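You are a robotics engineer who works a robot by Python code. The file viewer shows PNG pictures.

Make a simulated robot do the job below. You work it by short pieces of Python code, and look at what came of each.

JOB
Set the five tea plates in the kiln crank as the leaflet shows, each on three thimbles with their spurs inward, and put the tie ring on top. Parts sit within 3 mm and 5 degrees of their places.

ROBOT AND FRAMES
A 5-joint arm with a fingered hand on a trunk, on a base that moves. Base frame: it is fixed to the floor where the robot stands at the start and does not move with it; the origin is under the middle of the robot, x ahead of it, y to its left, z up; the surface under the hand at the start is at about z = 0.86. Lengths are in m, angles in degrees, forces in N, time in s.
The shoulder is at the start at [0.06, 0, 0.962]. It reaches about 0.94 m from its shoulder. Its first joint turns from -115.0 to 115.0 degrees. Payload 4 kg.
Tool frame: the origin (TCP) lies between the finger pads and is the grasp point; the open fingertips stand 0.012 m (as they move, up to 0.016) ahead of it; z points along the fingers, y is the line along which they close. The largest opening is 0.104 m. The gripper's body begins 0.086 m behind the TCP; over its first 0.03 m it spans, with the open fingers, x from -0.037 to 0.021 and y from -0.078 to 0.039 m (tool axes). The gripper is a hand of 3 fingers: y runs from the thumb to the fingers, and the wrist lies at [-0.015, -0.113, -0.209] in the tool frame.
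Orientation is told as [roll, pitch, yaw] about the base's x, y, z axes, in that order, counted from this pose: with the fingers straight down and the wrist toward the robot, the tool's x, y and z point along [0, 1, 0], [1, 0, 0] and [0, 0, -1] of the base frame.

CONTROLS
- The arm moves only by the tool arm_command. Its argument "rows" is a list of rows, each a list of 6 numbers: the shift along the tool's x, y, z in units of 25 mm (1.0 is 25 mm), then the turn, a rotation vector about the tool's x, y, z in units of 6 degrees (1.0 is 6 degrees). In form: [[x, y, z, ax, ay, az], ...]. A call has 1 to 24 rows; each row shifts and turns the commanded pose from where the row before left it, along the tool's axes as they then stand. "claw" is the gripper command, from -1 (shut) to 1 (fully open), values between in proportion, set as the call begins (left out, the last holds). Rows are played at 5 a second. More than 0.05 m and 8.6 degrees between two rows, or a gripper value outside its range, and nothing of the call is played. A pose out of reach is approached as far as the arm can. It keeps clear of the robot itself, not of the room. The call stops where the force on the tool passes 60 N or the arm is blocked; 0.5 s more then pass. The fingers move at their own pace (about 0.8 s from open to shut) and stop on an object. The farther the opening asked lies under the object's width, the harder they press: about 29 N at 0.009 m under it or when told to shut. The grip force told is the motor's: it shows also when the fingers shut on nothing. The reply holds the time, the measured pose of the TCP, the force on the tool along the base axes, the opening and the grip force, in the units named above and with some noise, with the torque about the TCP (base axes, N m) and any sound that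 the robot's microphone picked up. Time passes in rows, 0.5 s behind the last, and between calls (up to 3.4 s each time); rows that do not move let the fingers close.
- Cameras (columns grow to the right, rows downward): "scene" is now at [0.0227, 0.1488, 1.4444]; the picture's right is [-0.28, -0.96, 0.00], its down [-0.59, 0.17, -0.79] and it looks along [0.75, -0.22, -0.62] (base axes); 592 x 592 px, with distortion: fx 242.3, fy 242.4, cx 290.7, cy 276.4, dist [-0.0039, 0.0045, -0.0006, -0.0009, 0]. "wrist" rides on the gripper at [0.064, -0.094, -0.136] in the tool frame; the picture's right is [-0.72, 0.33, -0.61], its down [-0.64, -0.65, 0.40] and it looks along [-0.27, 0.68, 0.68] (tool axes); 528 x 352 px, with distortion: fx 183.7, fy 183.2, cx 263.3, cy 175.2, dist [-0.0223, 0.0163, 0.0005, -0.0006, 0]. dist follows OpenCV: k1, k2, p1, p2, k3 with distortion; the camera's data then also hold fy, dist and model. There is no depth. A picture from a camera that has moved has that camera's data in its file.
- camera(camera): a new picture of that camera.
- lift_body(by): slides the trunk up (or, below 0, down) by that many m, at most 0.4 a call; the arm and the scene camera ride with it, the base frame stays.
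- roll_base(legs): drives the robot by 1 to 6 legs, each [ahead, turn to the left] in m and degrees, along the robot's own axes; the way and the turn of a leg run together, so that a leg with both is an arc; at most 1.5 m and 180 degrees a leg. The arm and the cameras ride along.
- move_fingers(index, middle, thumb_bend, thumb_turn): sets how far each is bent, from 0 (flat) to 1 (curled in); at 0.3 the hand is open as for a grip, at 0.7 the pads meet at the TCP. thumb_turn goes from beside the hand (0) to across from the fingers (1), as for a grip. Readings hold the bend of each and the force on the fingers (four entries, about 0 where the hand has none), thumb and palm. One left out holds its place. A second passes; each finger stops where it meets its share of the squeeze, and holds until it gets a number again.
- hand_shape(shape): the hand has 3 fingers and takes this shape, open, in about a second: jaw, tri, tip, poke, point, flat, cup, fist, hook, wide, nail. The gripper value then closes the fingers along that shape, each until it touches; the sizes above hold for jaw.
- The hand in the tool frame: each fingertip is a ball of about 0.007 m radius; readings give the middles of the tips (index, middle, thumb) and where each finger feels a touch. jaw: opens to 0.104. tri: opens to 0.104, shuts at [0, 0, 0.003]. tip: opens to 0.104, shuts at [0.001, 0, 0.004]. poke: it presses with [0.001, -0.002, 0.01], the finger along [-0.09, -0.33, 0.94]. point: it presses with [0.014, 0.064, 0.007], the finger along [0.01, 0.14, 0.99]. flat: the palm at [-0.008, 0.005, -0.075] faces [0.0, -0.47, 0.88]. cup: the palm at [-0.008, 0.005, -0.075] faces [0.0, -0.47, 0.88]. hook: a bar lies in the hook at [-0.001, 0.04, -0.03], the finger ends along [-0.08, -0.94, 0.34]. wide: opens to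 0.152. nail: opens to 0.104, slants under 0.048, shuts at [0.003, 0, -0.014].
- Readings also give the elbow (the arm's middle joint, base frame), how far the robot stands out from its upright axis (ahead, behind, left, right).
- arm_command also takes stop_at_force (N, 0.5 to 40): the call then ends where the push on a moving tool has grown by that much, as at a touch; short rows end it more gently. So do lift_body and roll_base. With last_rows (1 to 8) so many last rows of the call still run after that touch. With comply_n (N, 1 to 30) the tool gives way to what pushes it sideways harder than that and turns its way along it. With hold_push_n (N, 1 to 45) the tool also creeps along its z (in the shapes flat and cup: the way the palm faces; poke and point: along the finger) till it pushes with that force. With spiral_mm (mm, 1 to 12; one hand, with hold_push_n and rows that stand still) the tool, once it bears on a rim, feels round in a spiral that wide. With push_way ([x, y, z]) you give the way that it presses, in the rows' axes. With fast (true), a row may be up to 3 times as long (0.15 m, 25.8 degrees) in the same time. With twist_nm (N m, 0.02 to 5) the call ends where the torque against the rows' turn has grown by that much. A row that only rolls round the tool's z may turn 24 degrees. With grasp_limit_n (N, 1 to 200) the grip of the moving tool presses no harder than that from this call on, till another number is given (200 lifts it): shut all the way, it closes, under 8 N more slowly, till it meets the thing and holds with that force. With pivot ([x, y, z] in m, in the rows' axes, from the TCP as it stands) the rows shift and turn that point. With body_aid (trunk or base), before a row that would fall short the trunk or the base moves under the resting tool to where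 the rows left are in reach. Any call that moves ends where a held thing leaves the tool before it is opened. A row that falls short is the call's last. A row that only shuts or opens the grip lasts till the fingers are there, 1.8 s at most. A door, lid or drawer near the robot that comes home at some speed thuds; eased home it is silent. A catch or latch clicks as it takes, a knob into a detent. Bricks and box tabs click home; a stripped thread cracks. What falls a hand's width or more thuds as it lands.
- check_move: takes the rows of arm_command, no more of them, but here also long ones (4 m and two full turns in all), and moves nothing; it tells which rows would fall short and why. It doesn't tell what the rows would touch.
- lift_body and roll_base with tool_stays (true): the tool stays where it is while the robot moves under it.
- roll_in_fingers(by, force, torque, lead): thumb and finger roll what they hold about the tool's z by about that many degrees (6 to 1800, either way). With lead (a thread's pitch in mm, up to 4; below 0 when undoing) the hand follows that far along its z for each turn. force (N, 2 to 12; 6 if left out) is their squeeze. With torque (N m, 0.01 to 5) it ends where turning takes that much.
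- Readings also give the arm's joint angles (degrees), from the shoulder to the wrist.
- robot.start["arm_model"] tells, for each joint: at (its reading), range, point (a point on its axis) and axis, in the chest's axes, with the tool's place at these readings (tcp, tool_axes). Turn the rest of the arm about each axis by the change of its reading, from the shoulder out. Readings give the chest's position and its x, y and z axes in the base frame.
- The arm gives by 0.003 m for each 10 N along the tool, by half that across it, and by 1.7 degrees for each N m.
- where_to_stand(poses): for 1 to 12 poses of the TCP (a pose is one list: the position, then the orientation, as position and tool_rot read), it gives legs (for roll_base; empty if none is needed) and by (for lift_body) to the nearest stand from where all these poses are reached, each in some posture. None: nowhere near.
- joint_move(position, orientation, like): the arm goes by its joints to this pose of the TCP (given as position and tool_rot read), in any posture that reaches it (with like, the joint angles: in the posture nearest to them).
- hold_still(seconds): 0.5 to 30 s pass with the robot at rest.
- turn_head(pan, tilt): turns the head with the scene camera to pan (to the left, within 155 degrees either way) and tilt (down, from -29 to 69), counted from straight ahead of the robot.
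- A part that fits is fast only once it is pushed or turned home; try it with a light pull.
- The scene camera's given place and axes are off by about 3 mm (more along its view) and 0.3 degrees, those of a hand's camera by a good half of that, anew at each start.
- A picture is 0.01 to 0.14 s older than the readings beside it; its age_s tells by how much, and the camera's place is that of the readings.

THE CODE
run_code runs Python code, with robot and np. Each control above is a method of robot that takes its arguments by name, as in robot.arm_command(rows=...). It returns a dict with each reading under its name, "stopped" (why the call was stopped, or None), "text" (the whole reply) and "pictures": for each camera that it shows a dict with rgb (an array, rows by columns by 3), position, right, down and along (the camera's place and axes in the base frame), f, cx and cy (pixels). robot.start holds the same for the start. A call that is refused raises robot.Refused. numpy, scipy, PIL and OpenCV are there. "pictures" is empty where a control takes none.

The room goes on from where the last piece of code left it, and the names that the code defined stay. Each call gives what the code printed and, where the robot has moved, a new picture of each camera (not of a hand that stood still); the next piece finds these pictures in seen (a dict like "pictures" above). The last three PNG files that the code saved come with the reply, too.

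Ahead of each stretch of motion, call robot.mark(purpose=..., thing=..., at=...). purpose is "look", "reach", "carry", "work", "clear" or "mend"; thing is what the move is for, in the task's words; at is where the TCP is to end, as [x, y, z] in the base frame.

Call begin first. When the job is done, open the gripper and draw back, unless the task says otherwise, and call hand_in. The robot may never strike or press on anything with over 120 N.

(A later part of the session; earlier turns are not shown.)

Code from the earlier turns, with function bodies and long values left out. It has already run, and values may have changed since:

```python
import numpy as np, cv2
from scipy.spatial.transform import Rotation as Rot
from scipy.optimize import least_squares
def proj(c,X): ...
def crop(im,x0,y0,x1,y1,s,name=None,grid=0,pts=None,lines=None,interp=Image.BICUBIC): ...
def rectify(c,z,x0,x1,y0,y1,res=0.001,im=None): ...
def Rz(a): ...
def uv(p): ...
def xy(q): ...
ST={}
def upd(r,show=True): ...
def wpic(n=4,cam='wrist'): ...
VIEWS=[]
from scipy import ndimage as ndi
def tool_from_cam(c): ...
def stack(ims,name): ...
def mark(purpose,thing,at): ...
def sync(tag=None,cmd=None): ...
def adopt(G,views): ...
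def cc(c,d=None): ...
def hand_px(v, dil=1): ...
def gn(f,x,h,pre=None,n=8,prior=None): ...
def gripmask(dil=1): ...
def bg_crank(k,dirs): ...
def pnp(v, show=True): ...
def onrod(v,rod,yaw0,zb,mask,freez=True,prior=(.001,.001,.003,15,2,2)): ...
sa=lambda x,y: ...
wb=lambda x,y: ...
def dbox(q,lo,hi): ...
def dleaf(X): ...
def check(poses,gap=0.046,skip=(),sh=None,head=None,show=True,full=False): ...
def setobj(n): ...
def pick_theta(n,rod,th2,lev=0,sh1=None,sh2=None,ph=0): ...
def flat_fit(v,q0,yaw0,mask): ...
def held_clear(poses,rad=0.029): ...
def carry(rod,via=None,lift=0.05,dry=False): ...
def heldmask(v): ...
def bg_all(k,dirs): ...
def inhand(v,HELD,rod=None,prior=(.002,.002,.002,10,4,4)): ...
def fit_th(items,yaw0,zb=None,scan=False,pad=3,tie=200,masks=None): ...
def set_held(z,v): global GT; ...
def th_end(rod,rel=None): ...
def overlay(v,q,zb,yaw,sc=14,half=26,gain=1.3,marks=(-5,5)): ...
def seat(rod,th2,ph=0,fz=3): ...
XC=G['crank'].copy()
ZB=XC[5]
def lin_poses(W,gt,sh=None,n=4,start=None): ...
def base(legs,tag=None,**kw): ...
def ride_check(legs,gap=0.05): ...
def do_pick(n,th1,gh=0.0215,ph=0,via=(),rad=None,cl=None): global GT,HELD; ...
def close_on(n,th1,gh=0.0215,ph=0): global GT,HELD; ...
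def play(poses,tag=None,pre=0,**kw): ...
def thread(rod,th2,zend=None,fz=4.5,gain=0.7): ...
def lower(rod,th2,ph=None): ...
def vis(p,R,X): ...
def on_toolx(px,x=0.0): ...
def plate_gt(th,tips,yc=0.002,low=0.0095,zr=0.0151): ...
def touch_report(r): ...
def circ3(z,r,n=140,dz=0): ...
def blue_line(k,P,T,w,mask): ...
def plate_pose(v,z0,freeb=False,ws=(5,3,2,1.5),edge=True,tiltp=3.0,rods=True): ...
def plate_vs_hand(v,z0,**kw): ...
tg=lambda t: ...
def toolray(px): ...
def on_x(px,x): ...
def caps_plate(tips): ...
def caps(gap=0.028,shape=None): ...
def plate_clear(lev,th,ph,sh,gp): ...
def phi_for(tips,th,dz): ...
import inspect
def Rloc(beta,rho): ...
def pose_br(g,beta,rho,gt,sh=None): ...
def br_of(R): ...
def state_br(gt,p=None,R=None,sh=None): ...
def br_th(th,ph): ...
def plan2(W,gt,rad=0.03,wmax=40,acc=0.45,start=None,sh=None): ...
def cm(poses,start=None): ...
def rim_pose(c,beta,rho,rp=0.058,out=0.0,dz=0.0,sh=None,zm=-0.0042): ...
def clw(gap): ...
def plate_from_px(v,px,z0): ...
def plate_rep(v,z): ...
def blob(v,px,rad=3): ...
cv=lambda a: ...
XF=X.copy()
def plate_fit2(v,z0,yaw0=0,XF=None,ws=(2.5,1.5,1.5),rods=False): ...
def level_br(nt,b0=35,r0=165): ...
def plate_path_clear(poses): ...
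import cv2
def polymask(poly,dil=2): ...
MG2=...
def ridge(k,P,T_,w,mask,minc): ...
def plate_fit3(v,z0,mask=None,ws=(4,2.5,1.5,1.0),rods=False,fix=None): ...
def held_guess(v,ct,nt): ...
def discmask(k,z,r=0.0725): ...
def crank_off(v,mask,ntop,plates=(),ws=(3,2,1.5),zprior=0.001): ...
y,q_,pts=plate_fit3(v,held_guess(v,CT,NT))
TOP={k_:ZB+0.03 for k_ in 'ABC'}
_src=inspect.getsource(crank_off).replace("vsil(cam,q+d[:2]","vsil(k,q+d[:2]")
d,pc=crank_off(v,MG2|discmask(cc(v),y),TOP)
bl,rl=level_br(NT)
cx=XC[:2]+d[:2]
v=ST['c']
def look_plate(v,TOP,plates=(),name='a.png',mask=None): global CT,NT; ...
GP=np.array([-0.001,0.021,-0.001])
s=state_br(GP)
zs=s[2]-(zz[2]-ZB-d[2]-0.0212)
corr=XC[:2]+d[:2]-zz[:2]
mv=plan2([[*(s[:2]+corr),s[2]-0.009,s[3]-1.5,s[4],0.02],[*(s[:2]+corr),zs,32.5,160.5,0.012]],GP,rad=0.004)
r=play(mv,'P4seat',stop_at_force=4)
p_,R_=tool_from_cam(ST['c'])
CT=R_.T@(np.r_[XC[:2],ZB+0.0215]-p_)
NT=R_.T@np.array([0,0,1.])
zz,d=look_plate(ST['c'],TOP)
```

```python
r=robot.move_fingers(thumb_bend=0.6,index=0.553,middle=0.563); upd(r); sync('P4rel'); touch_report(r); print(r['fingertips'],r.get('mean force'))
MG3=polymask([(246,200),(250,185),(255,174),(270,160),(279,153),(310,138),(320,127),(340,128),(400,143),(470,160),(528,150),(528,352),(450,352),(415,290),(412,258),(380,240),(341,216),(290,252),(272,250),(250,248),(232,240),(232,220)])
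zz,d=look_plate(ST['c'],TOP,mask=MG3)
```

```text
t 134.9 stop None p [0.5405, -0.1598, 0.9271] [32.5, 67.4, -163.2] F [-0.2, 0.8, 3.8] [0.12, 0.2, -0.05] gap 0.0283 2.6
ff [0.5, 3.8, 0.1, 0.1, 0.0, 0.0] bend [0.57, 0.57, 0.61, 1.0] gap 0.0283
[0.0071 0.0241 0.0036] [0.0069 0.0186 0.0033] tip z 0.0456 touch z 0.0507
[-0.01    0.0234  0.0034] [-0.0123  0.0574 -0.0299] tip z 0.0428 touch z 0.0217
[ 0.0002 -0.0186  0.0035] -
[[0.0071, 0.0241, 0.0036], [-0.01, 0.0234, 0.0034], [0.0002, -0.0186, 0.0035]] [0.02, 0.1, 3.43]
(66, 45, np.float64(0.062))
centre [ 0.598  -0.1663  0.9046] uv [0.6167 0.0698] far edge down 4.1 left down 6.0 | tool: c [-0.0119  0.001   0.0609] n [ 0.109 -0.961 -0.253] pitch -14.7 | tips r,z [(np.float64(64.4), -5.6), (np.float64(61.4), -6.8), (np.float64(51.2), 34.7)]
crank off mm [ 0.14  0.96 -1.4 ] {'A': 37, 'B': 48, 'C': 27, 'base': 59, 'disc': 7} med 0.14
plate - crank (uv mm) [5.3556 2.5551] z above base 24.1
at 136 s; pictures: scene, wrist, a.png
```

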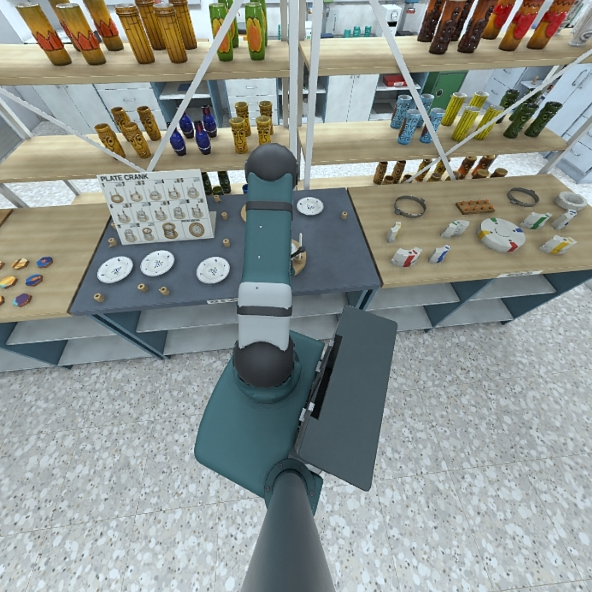

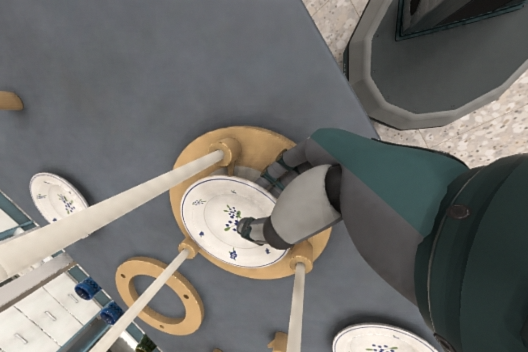

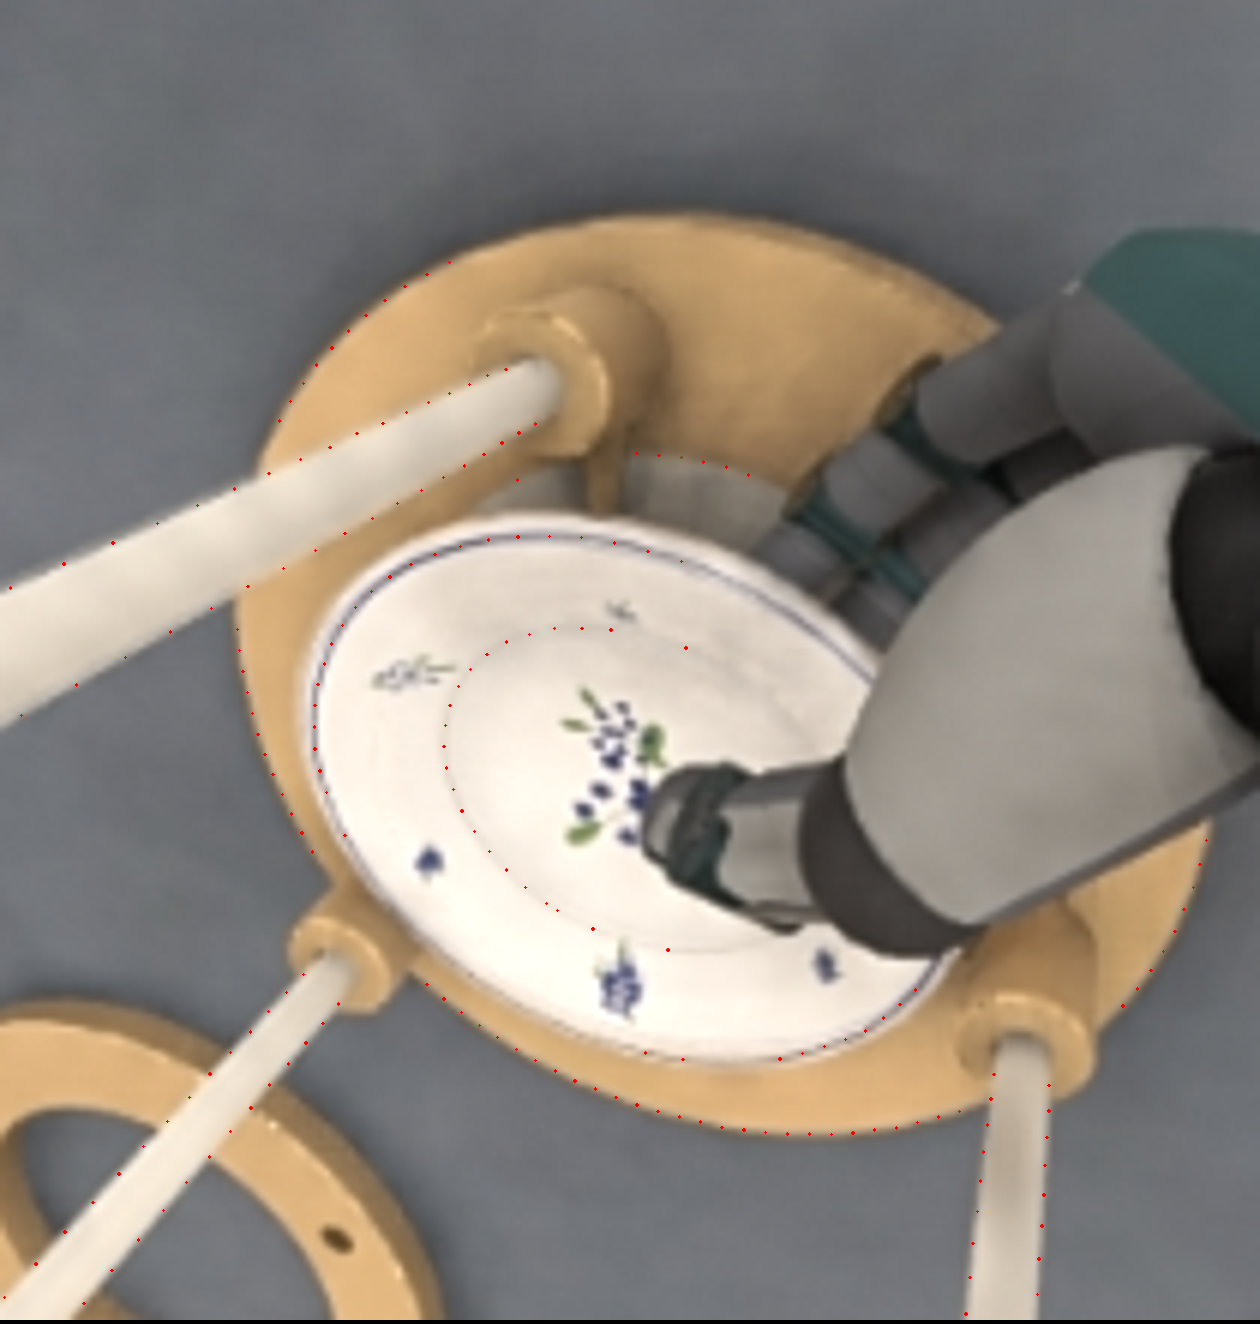

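```python
GF=np.array([-0.0015,0.0238,0.0035]); s=state_br(GF); print(s,(s[2]-ZB)*1000)
def pip_h(p,R): return ((p+R@np.array([-0.012,0.0465,-0.0300]))[2]-0.0095-ZB)*1000
print('pip now',pip_h(ST['p'],ST['R']))
zd=ST['R'][:,2]*[1,1,0]; zd/=np.linalg.norm(zd)
mv=plan2([[*(s[:2]+0.001*zd[:2]),ZB+0.0145,23,169,0.03]],GF,wmax=20)
print([round(pip_h(*q),1) for q in mv]); ST['ptips']=np.array(ST['r']['fingertips']); check(mv,0.03,skip=('crank',))
mark('mend','tea plate 1 (centre it)',mv[-1][0])
r=play(mv,'P4pitch'); touch_report(r); print(r['fingertips'],state_br(GF),pip_h(ST['p'],ST['R']))
def reguess(z):
    global CT,NT
    p_,R_=tool_from_cam(ST['c']); CT=R_.T@(np.array(z[:3])-p_); NT=R_.T@Rot.from_rotvec([z[3],z[4],0],degrees=True).apply([0,0,1.])
reguess([zz[0],zz[1],zz[2]-0.002,zz[3]*0.5,zz[4]*0.5])
zz,d=look_plate(ST['c'],TOP,mask=MG3)
```

```text
[  0.5355  -0.1623   0.9043  35.5052 159.1415] 22.37424624291684
pip now 0.5829622797940415
[np.float64(0.7), np.float64(0.8), np.float64(1.1), np.float64(1.4), np.float64(1.6)]
5 rows; joint margins [41. 66. 19. 84.  3.] | clear: table 28(ftip@4) sB 29(ftip@3) rodB 38(ftip@3) sC 61(ftip@4) rodC 71(ftip@4)
t 137.1 F [0.8, 1.8, 3.7] gap 0.0309 2.7  
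  err mm [0.9 1.3 1.1] deg [ 0.22 -0.09 -0.39]
ff [0.0, 5.6, 0.0, 0.0, 0.0, 0.0] bend [0.55, 0.56, 0.61, 1.0] gap 0.0309
[0.0053 0.0274 0.0045] -
[-0.0119  0.0237  0.0053] [-0.0127  0.0447 -0.0016] tip z 0.0358 touch z 0.0211
[-0.0002 -0.0179  0.0041] -
[[0.0053, 0.0274, 0.0045], [-0.0119, 0.0237, 0.0053], [-0.0002, -0.0179, 0.0041]] [  0.5374  -0.1612   0.8975  22.9665 169.6712] 2.7291055405591624
(92, 56, np.float64(0.043))
centre [ 0.5951 -0.1651  0.904 ] uv [0.6136 0.0698] far edge down 2.3 left down 4.3 | tool: c [-0.0176 -0.0108  0.0475] n [-0.002 -0.884 -0.468] pitch -27.9 | tips r,z [(np.float64(60.4), -13.7), (np.float64(53.7), -10.8), (np.float64(39.1), 26.5)]
crank off mm [ 0.51 -0.02 -0.79] {'A': 22, 'B': 48, 'C': 28, 'base': 55, 'disc': 8} med 0.16
plate - crank (uv mm) [1.5331 3.3825] z above base 22.9
at 137 s; pictures: scene, wrist, a.png
```

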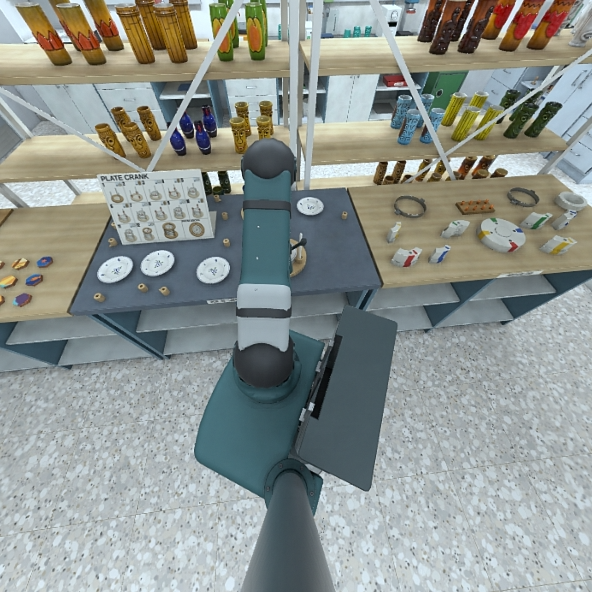

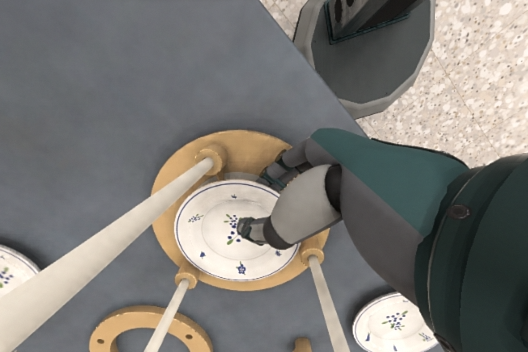

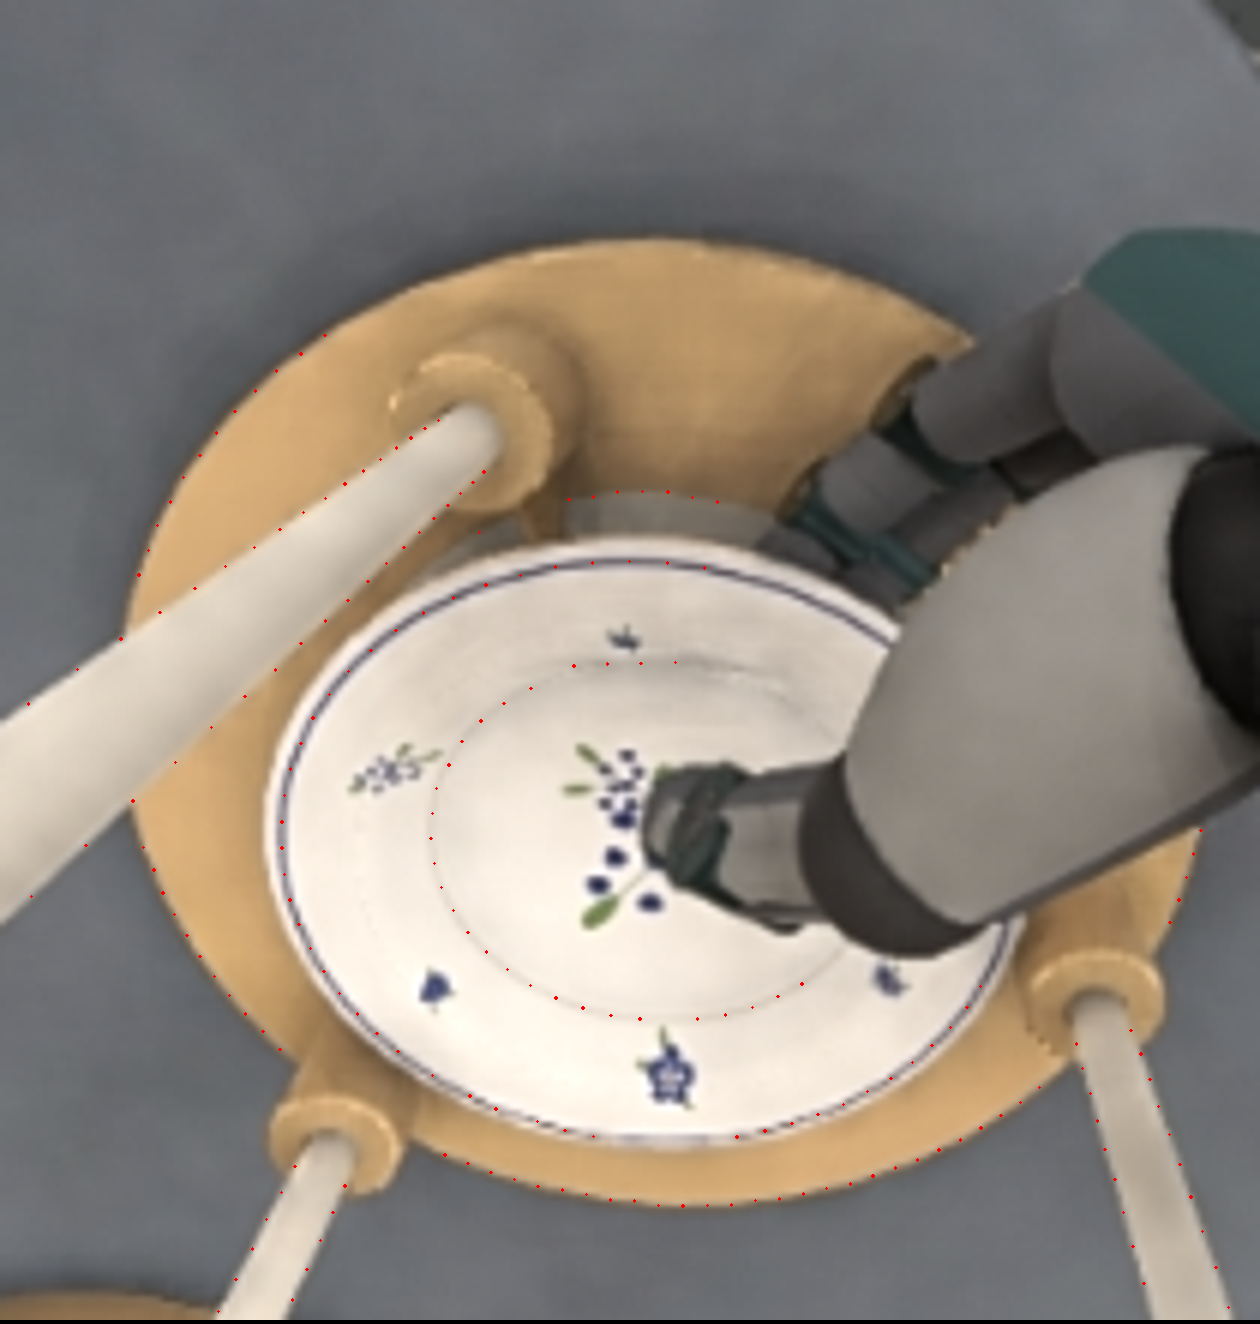

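```python
def plate_yaw(v,y,XF,mask,rng=np.arange(-180,180,0.5)):
    k=cc(v); g=ndi.gaussian_filter(v['rgb'][...,0].astype(float),1.5); Rm=Rot.from_rotvec([y[3],y[4],0],degrees=True).as_matrix(); sc=[]
    for a in rng:
        U=proj(k,XF@(Rm@Rz(a)).T+y[:3]); m=mask[U[:,1].round().astype(int),U[:,0].round().astype(int)]; s=ndi.map_coordinates(g,[U[:,1],U[:,0]],order=1); sc.append(np.where(m,230,s).sum())
    a=rng[np.argmin(sc)]; U=proj(k,XF@(Rm@Rz(a)).T+y[:3]); ok=~mask[U[:,1].round().astype(int),U[:,0].round().astype(int)]; B=np.array([blob(v,q,5) for q in U])
    s=least_squares(lambda a:(proj(k,XF@(Rm@Rz(a[0])).T+y[:3])-B)[ok].ravel(),[a]); return s.x[0],np.abs(s.fun).max()
VD={v['tag']:v for v in VIEWS}; H_={}
for t,z0,m in (('P4low',[0.5916,-0.1674,0.9251,0,0],MG2),('P4seat',[0.5923,-0.1679,0.906,-3,4.5],MG2),('P4rel',[0.598,-0.1663,0.9046,-4.5,5.5],MG3),('P4pitch',zz,MG3)):
    v=VD[t]; y,q_,_=plate_fit3(v,z0,mask=m,rods=True); d_,_=crank_off(v,m|discmask(cc(v),y),TOP,zprior=0.0003); a,e=plate_yaw(v,y,XF[:3],m,np.arange(0,80,0.5)); H_[t]=(uv(y[:2]-XC[:2]-d_[:2])*1000,a); print(t,H_[t],e,(y[2]-ZB-d_[2])*1000)
c0,a0=H_['P4seat']
for t in ('P4rel','P4pitch'):
    c1,a1=H_[t]
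    for n,ang in (('A',0),('C',119)):
        e_=np.array([np.cos(np.radians(ang)),np.sin(np.radians(ang))]); tn=np.array([-e_[1],e_[0]]); dd=c1-c0+np.radians(a1-a0)*70*tn; print(t,n,'radial',(dd@e_).round(1),'tangential',(dd@tn).round(1))
```

```text
crank off mm [-0.01  0.25  0.24] {'A': 44, 'B': 47, 'C': 31, 'base': 25, 'disc': 7} med 0.1
P4low (array([-0.2536, -0.1298]), np.float64(33.70661862323899)) 0.08053338784549169 42.911926949142206
crank off mm [ 0.21  0.9  -0.34] {'A': 37, 'B': 44, 'C': 27, 'base': 62, 'disc': 6} med 0.08
P4seat (array([ 0.574 , -0.9898]), np.float64(33.76622916988839)) 0.1373952683613311 24.39205958593108
crank off mm [ 0.14  0.96 -1.39] {'A': 37, 'B': 48, 'C': 27, 'base': 59, 'disc': 7} med 0.14
P4rel (array([5.3551, 2.5553]), np.float64(35.433492438487036)) 0.45817884518118035 24.072241095195533
crank off mm [ 0.51 -0.03 -0.78] {'A': 22, 'B': 48, 'C': 28, 'base': 55, 'disc': 8} med 0.15
P4pitch (array([1.5344, 3.384 ]), np.float64(35.97340796746557)) 0.6173665406479074 22.85741178956255
P4rel A radial 4.8 tangential 5.6
P4rel C radial 0.8 tangential -3.9
P4pitch A radial 1.0 tangential 7.1
P4pitch C radial 3.4 tangential -0.3
at 137 s; pictures: none, as the robot has not moved
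```

```python
w=wpic(24)
def enh(im,box,s,lo=None,hi=None):
    P=im[box[1]:box[3],box[0]:box[2]]; lo=np.percentile(P,2) if lo is None else lo; hi=np.percentile(P,98) if hi is None else hi
    return np.array(crop(np.clip((im-lo)/(hi-lo)*255,0,255),*box,s))
R_=np.repeat(w['rgb'][...,:1],3,2)
stack([np.hstack([enh(R_,(185,135,235,185),12,90,230),enh(R_,(165,250,215,300),12,90,230),enh(R_,(288,228,338,278),12,90,230)]),
       np.hstack([enh(w['rgb'],(185,135,235,185),12,40,230),enh(w['rgb'],(165,250,215,300),12,40,230),enh(w['rgb'],(288,228,338,278),12,40,230)])],'a.png')
```

```text
at 137 s; pictures: a.png
```

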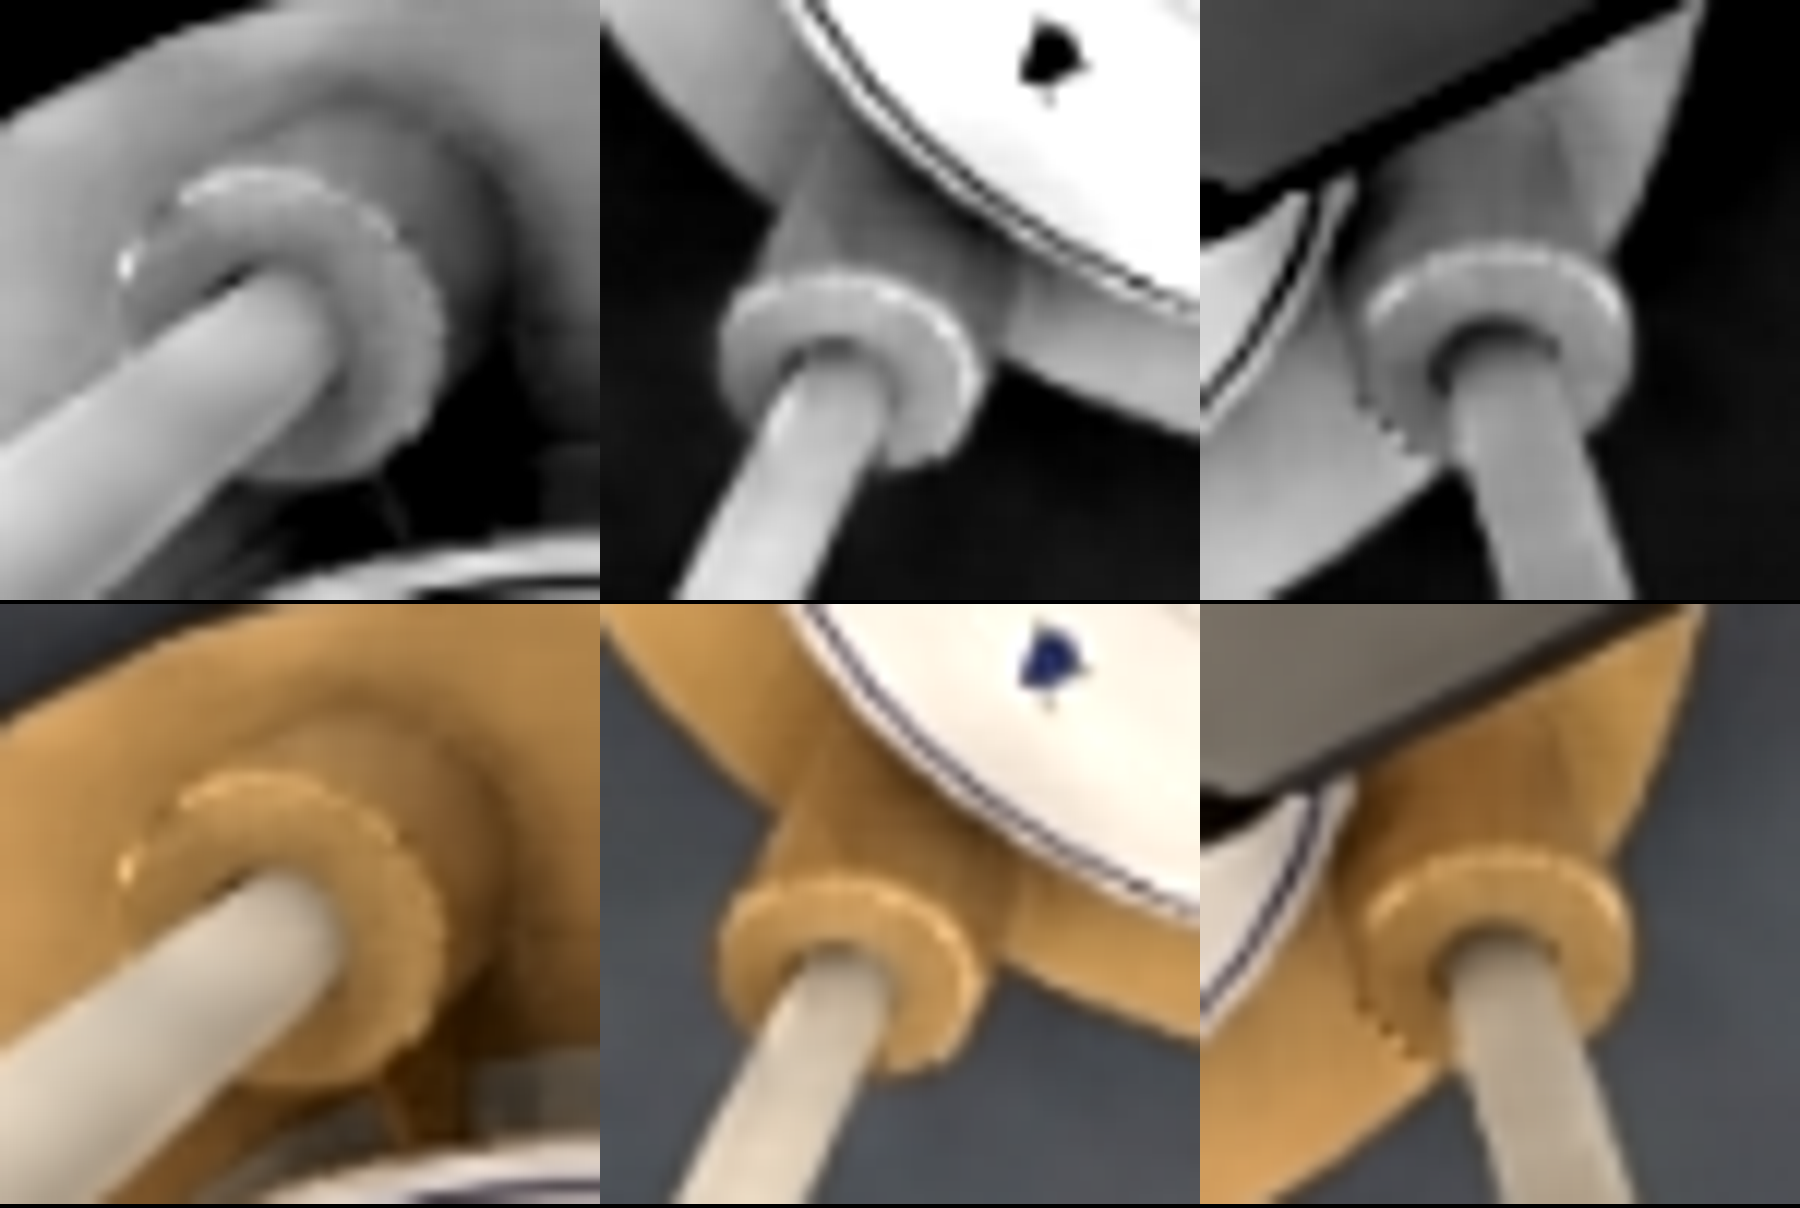

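```python
GMf=np.array([-0.0115,0.024,0.0045]); s=state_br(GMf); print(s,(s[2]-ZB)*1000,uv(s[:2]-XC[:2])*1000)
def low_h(p,R): return min(((p+R@np.array([-0.012,0.0465,-0.0300]))[2]-0.0095-ZB),((p+R@np.array([-0.0122,0.0376,-0.0060]))[2]-0.0082-ZB))*1000
print('now',low_h(ST['p'],ST['R']))
mv=plan2([[*(s[:2]+xy([-0.001,-0.0062])),s[2]+0.0002,19,169.5,0.02],[*(s[:2]+xy([-0.003,-0.0062])),ZB+0.0118,13,169.5,0.02]],GMf,rad=0.003,wmax=15)
print([round(low_h(*q),1) for q in mv]); check(mv,0.03,skip=('crank',))
r=play(mv,'P4lat'); touch_report(r); s=state_br(GMf); print(r['fingertips'],s,uv(s[:2]-XC[:2])*1000,low_h(ST['p'],ST['R']))
reguess([*(XC[:2]+xy([0.001,0.001])),ZB+0.022,-1,1])
zz,d=look_plate(ST['c'],TOP,mask=MG3); print(plate_yaw(ST['c'],zz,XF[:3],MG3,np.arange(20,60,0.5)))
```

```text
[  0.5416  -0.1522   0.8962  22.9665 169.6712] 14.227049998587816 [-52.4771  -4.5022]
now -0.4305752338293889
[np.float64(-0.0), np.float64(0.7), np.float64(0.6), np.float64(0.2), np.float64(-0.0)]
5 rows; joint margins [ 41.  65.  26. 105.   2.] | clear: sB 25(ftip@2) table 27(ftip@4) rodB 32(cam@4) sC 62(ftip@0) rodC 63(flange@4)
t 139.1 F [1.1, 1.0, -0.7] gap 0.0308 0.2  
  err mm [-0.2 -0.5 -1.1] deg [-0.02  0.1   0.24]
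ff [0.1, 0.8, 0.0, 0.0, 0.0, 0.0] bend [0.55, 0.58, 0.61, 1.0] gap 0.0308
[0.0053 0.0274 0.0045] -
[-0.0142  0.0222  0.0051] [-0.0141  0.0168  0.0006] tip z 0.0333 touch z 0.0403
[-0.0002 -0.0179  0.0041] -
[[0.0053, 0.0274, 0.0045], [-0.0142, 0.0222, 0.0051], [-0.0002, -0.0179, 0.0041]] [  0.5362  -0.1573   0.8926  12.9232 169.0308] [-55.5562 -11.2934] -1.121136661037636
(82, 60, np.float64(0.036))
centre [ 0.5996 -0.1657  0.9034] uv [0.618 0.071] far edge down 1.0 left down 1.7 | tool: c [-0.0253 -0.025   0.0447] n [ 0.013 -0.774 -0.633] pitch -39.3 | tips r,z [(np.float64(71.3), -14.7), (np.float64(61.6), -11.3), (np.float64(43.7), 20.5)]
crank off mm [0.38 0.09 0.04] {'A': 12, 'B': 37, 'C': 27, 'base': 47, 'disc': 6} med 0.07
plate - crank (uv mm) [6.0944 4.5246] z above base 21.4
(np.float64(36.55946385173463), np.float64(0.6269750408237087))
at 139 s; pictures: scene, wrist, a.png
```

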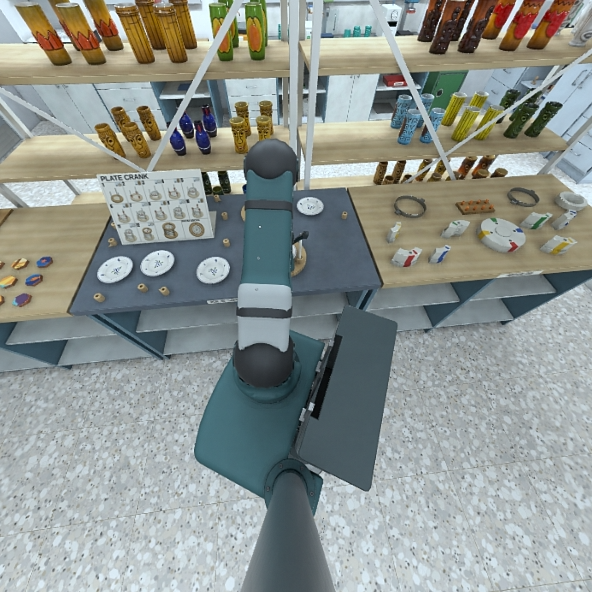

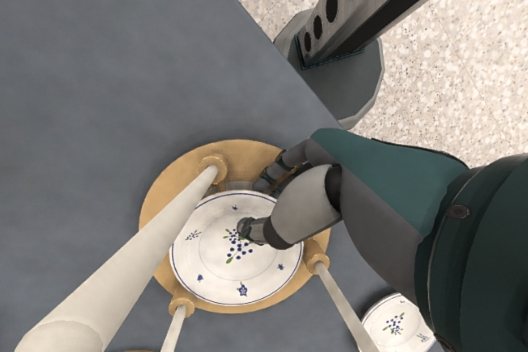

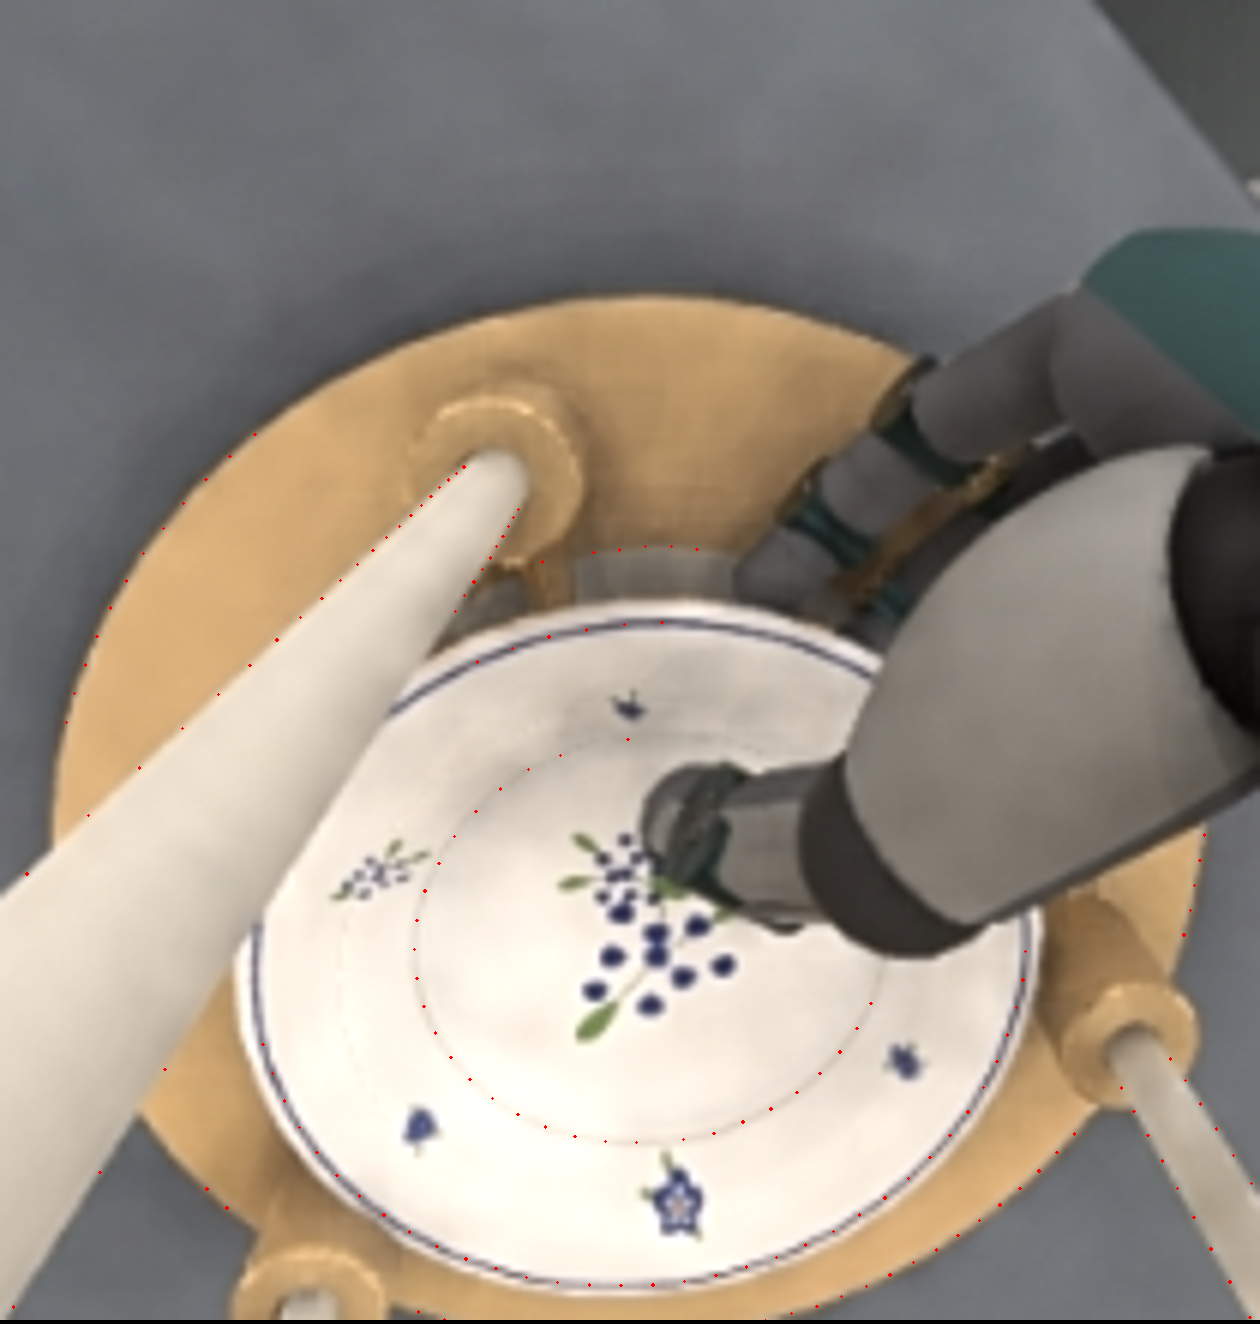

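```python
v0=ST['c']; sync('P4lat2'); v1=ST['c']
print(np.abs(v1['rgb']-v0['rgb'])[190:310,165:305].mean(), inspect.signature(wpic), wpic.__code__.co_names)
zz,d=look_plate(v1,TOP,mask=MG3,name='b.png')
ims=[]
for t,z0,m in (('P4seat',[0.5923,-0.1679,0.906,-3,4.5],MG2),('P4rel',[0.598,-0.1663,0.9046,-4.5,5.5],MG3),('P4pitch',[0.5951,-0.1651,0.904,-3,3.5],MG3),('P4lat2',zz,MG3)):
    v=[w_ for w_ in VIEWS if w_['tag']==t][-1]; k=cc(v); q=XC[:2]
    im=rectify(k,ZB+0.0205,q[0]-0.12,q[0]+0.12,q[1]-0.12,q[1]+0.12,res=0.0005); ims.append(np.array(im[0] if isinstance(im,tuple) else im))
ims=[np.clip(i,0,255).astype('uint8').copy() for i in ims]
for i in ims: cv2.circle(i,(240,240),141,(255,0,0),1)
stack([np.hstack(ims)],'a.png')
```

```text
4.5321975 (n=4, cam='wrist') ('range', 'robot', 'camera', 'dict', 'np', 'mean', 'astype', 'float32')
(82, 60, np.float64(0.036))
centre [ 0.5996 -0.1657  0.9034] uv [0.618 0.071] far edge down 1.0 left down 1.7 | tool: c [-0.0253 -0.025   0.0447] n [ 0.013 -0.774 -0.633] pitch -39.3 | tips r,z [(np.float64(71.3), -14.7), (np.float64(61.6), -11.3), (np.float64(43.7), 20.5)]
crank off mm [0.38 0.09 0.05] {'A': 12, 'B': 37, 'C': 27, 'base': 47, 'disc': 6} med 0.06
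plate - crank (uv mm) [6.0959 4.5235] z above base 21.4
at 139 s; pictures: b.png, a.png
```

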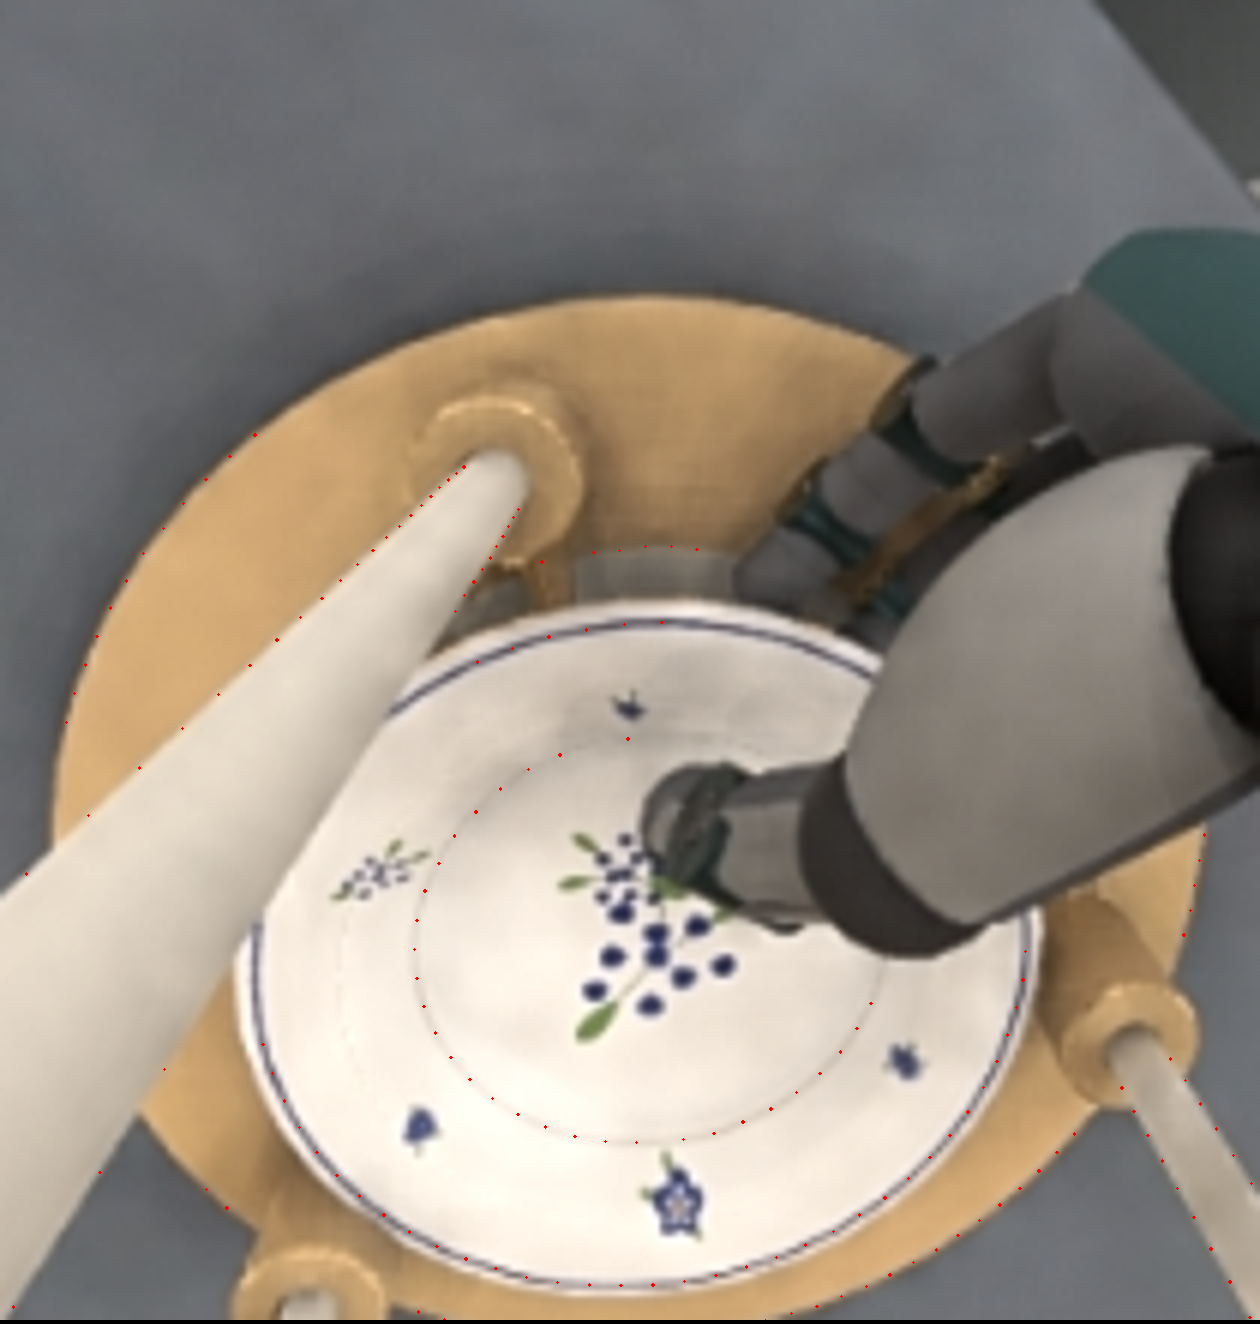

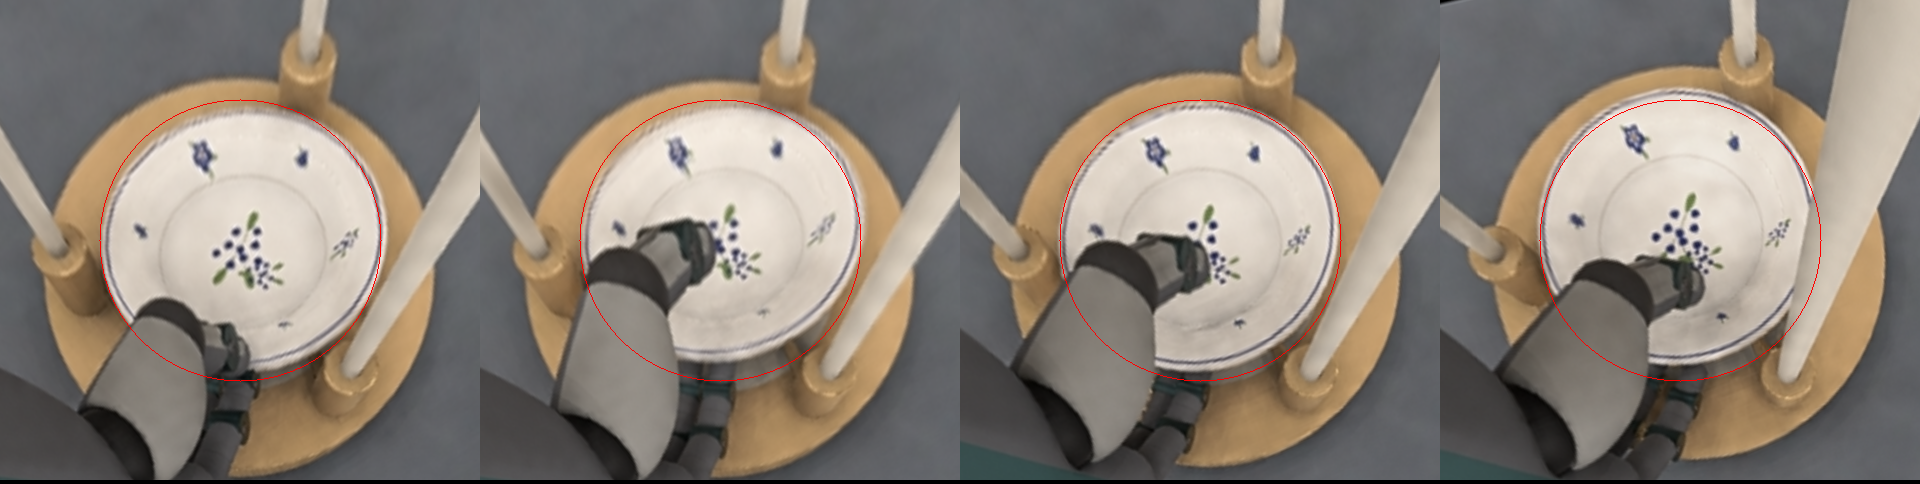

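```python
s=state_br(GMf)
mv=plan2([[*(s[:2]+xy([-0.006,-0.008])),s[2]+0.0003,s[3],s[4],0.016]],GMf); check(mv,0.03,skip=('crank',))
r=play(mv,'P4lat3'); touch_report(r); s=state_br(GMf); print(r['fingertips'],s,uv(s[:2]-XC[:2])*1000,low_h(ST['p'],ST['R']))
reguess([*(XC[:2]+xy([0.003,0.002])),ZB+0.0212,-1,1])
zz,d=look_plate(ST['c'],TOP,mask=MG3); print(plate_yaw(ST['c'],zz,XF[:3],MG3,np.arange(20,60,0.5)))
```

```text
5 rows; joint margins [ 40.  65.  31. 111.   3.] | clear: sB 19(ftip@4) table 26(ftip@0) rodB 28(ftip@4) rodC 64(flange@0) sC 68(ftip@0)
t 140.7 F [1.8, 0.6, 4.1] gap 0.0308 2.9  
  err mm [0.5 0.8 0.5] deg [-0.01 -0.16 -0.18]
ff [0.1, 5.7, 0.0, 0.0, 0.0, 0.0] bend [0.55, 0.57, 0.61, 1.0] gap 0.0308
[0.0053 0.0274 0.0045] -
[-0.0104  0.023   0.0041] [-0.0116  0.0442 -0.0009] tip z 0.0343 touch z 0.0213
[-0.0002 -0.0179  0.0041] -
[[0.0053, 0.0274, 0.0045], [-0.0104, 0.023, 0.0041], [-0.0002, -0.0179, 0.0041]] [  0.5281  -0.1617   0.8934  13.0671 169.3614] [-61.3482 -18.3246] -0.3418008511890669
(69, 7, np.float64(0.141))
centre [ 0.5965 -0.1605  0.8958] uv [0.6132 0.0747] far edge down 3.4 left down 6.4 | tool: c [-0.0376 -0.0193  0.0506] n [-0.068 -0.802 -0.593] pitch -36.5 | tips r,z [(np.float64(77.3), -13.1), (np.float64(68.0), -8.2), (np.float64(54.7), 23.9)]
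crank off mm [ 0.56  0.37 -0.65] {'A': 10, 'B': 36, 'C': 27, 'base': 51, 'disc': 4} med 0.15
plate - crank (uv mm) [1.2421 7.8463] z above base 14.5
(np.float64(40.963959123916396), np.float64(4.230508018208411))
at 141 s; pictures: scene, wrist, a.png
```

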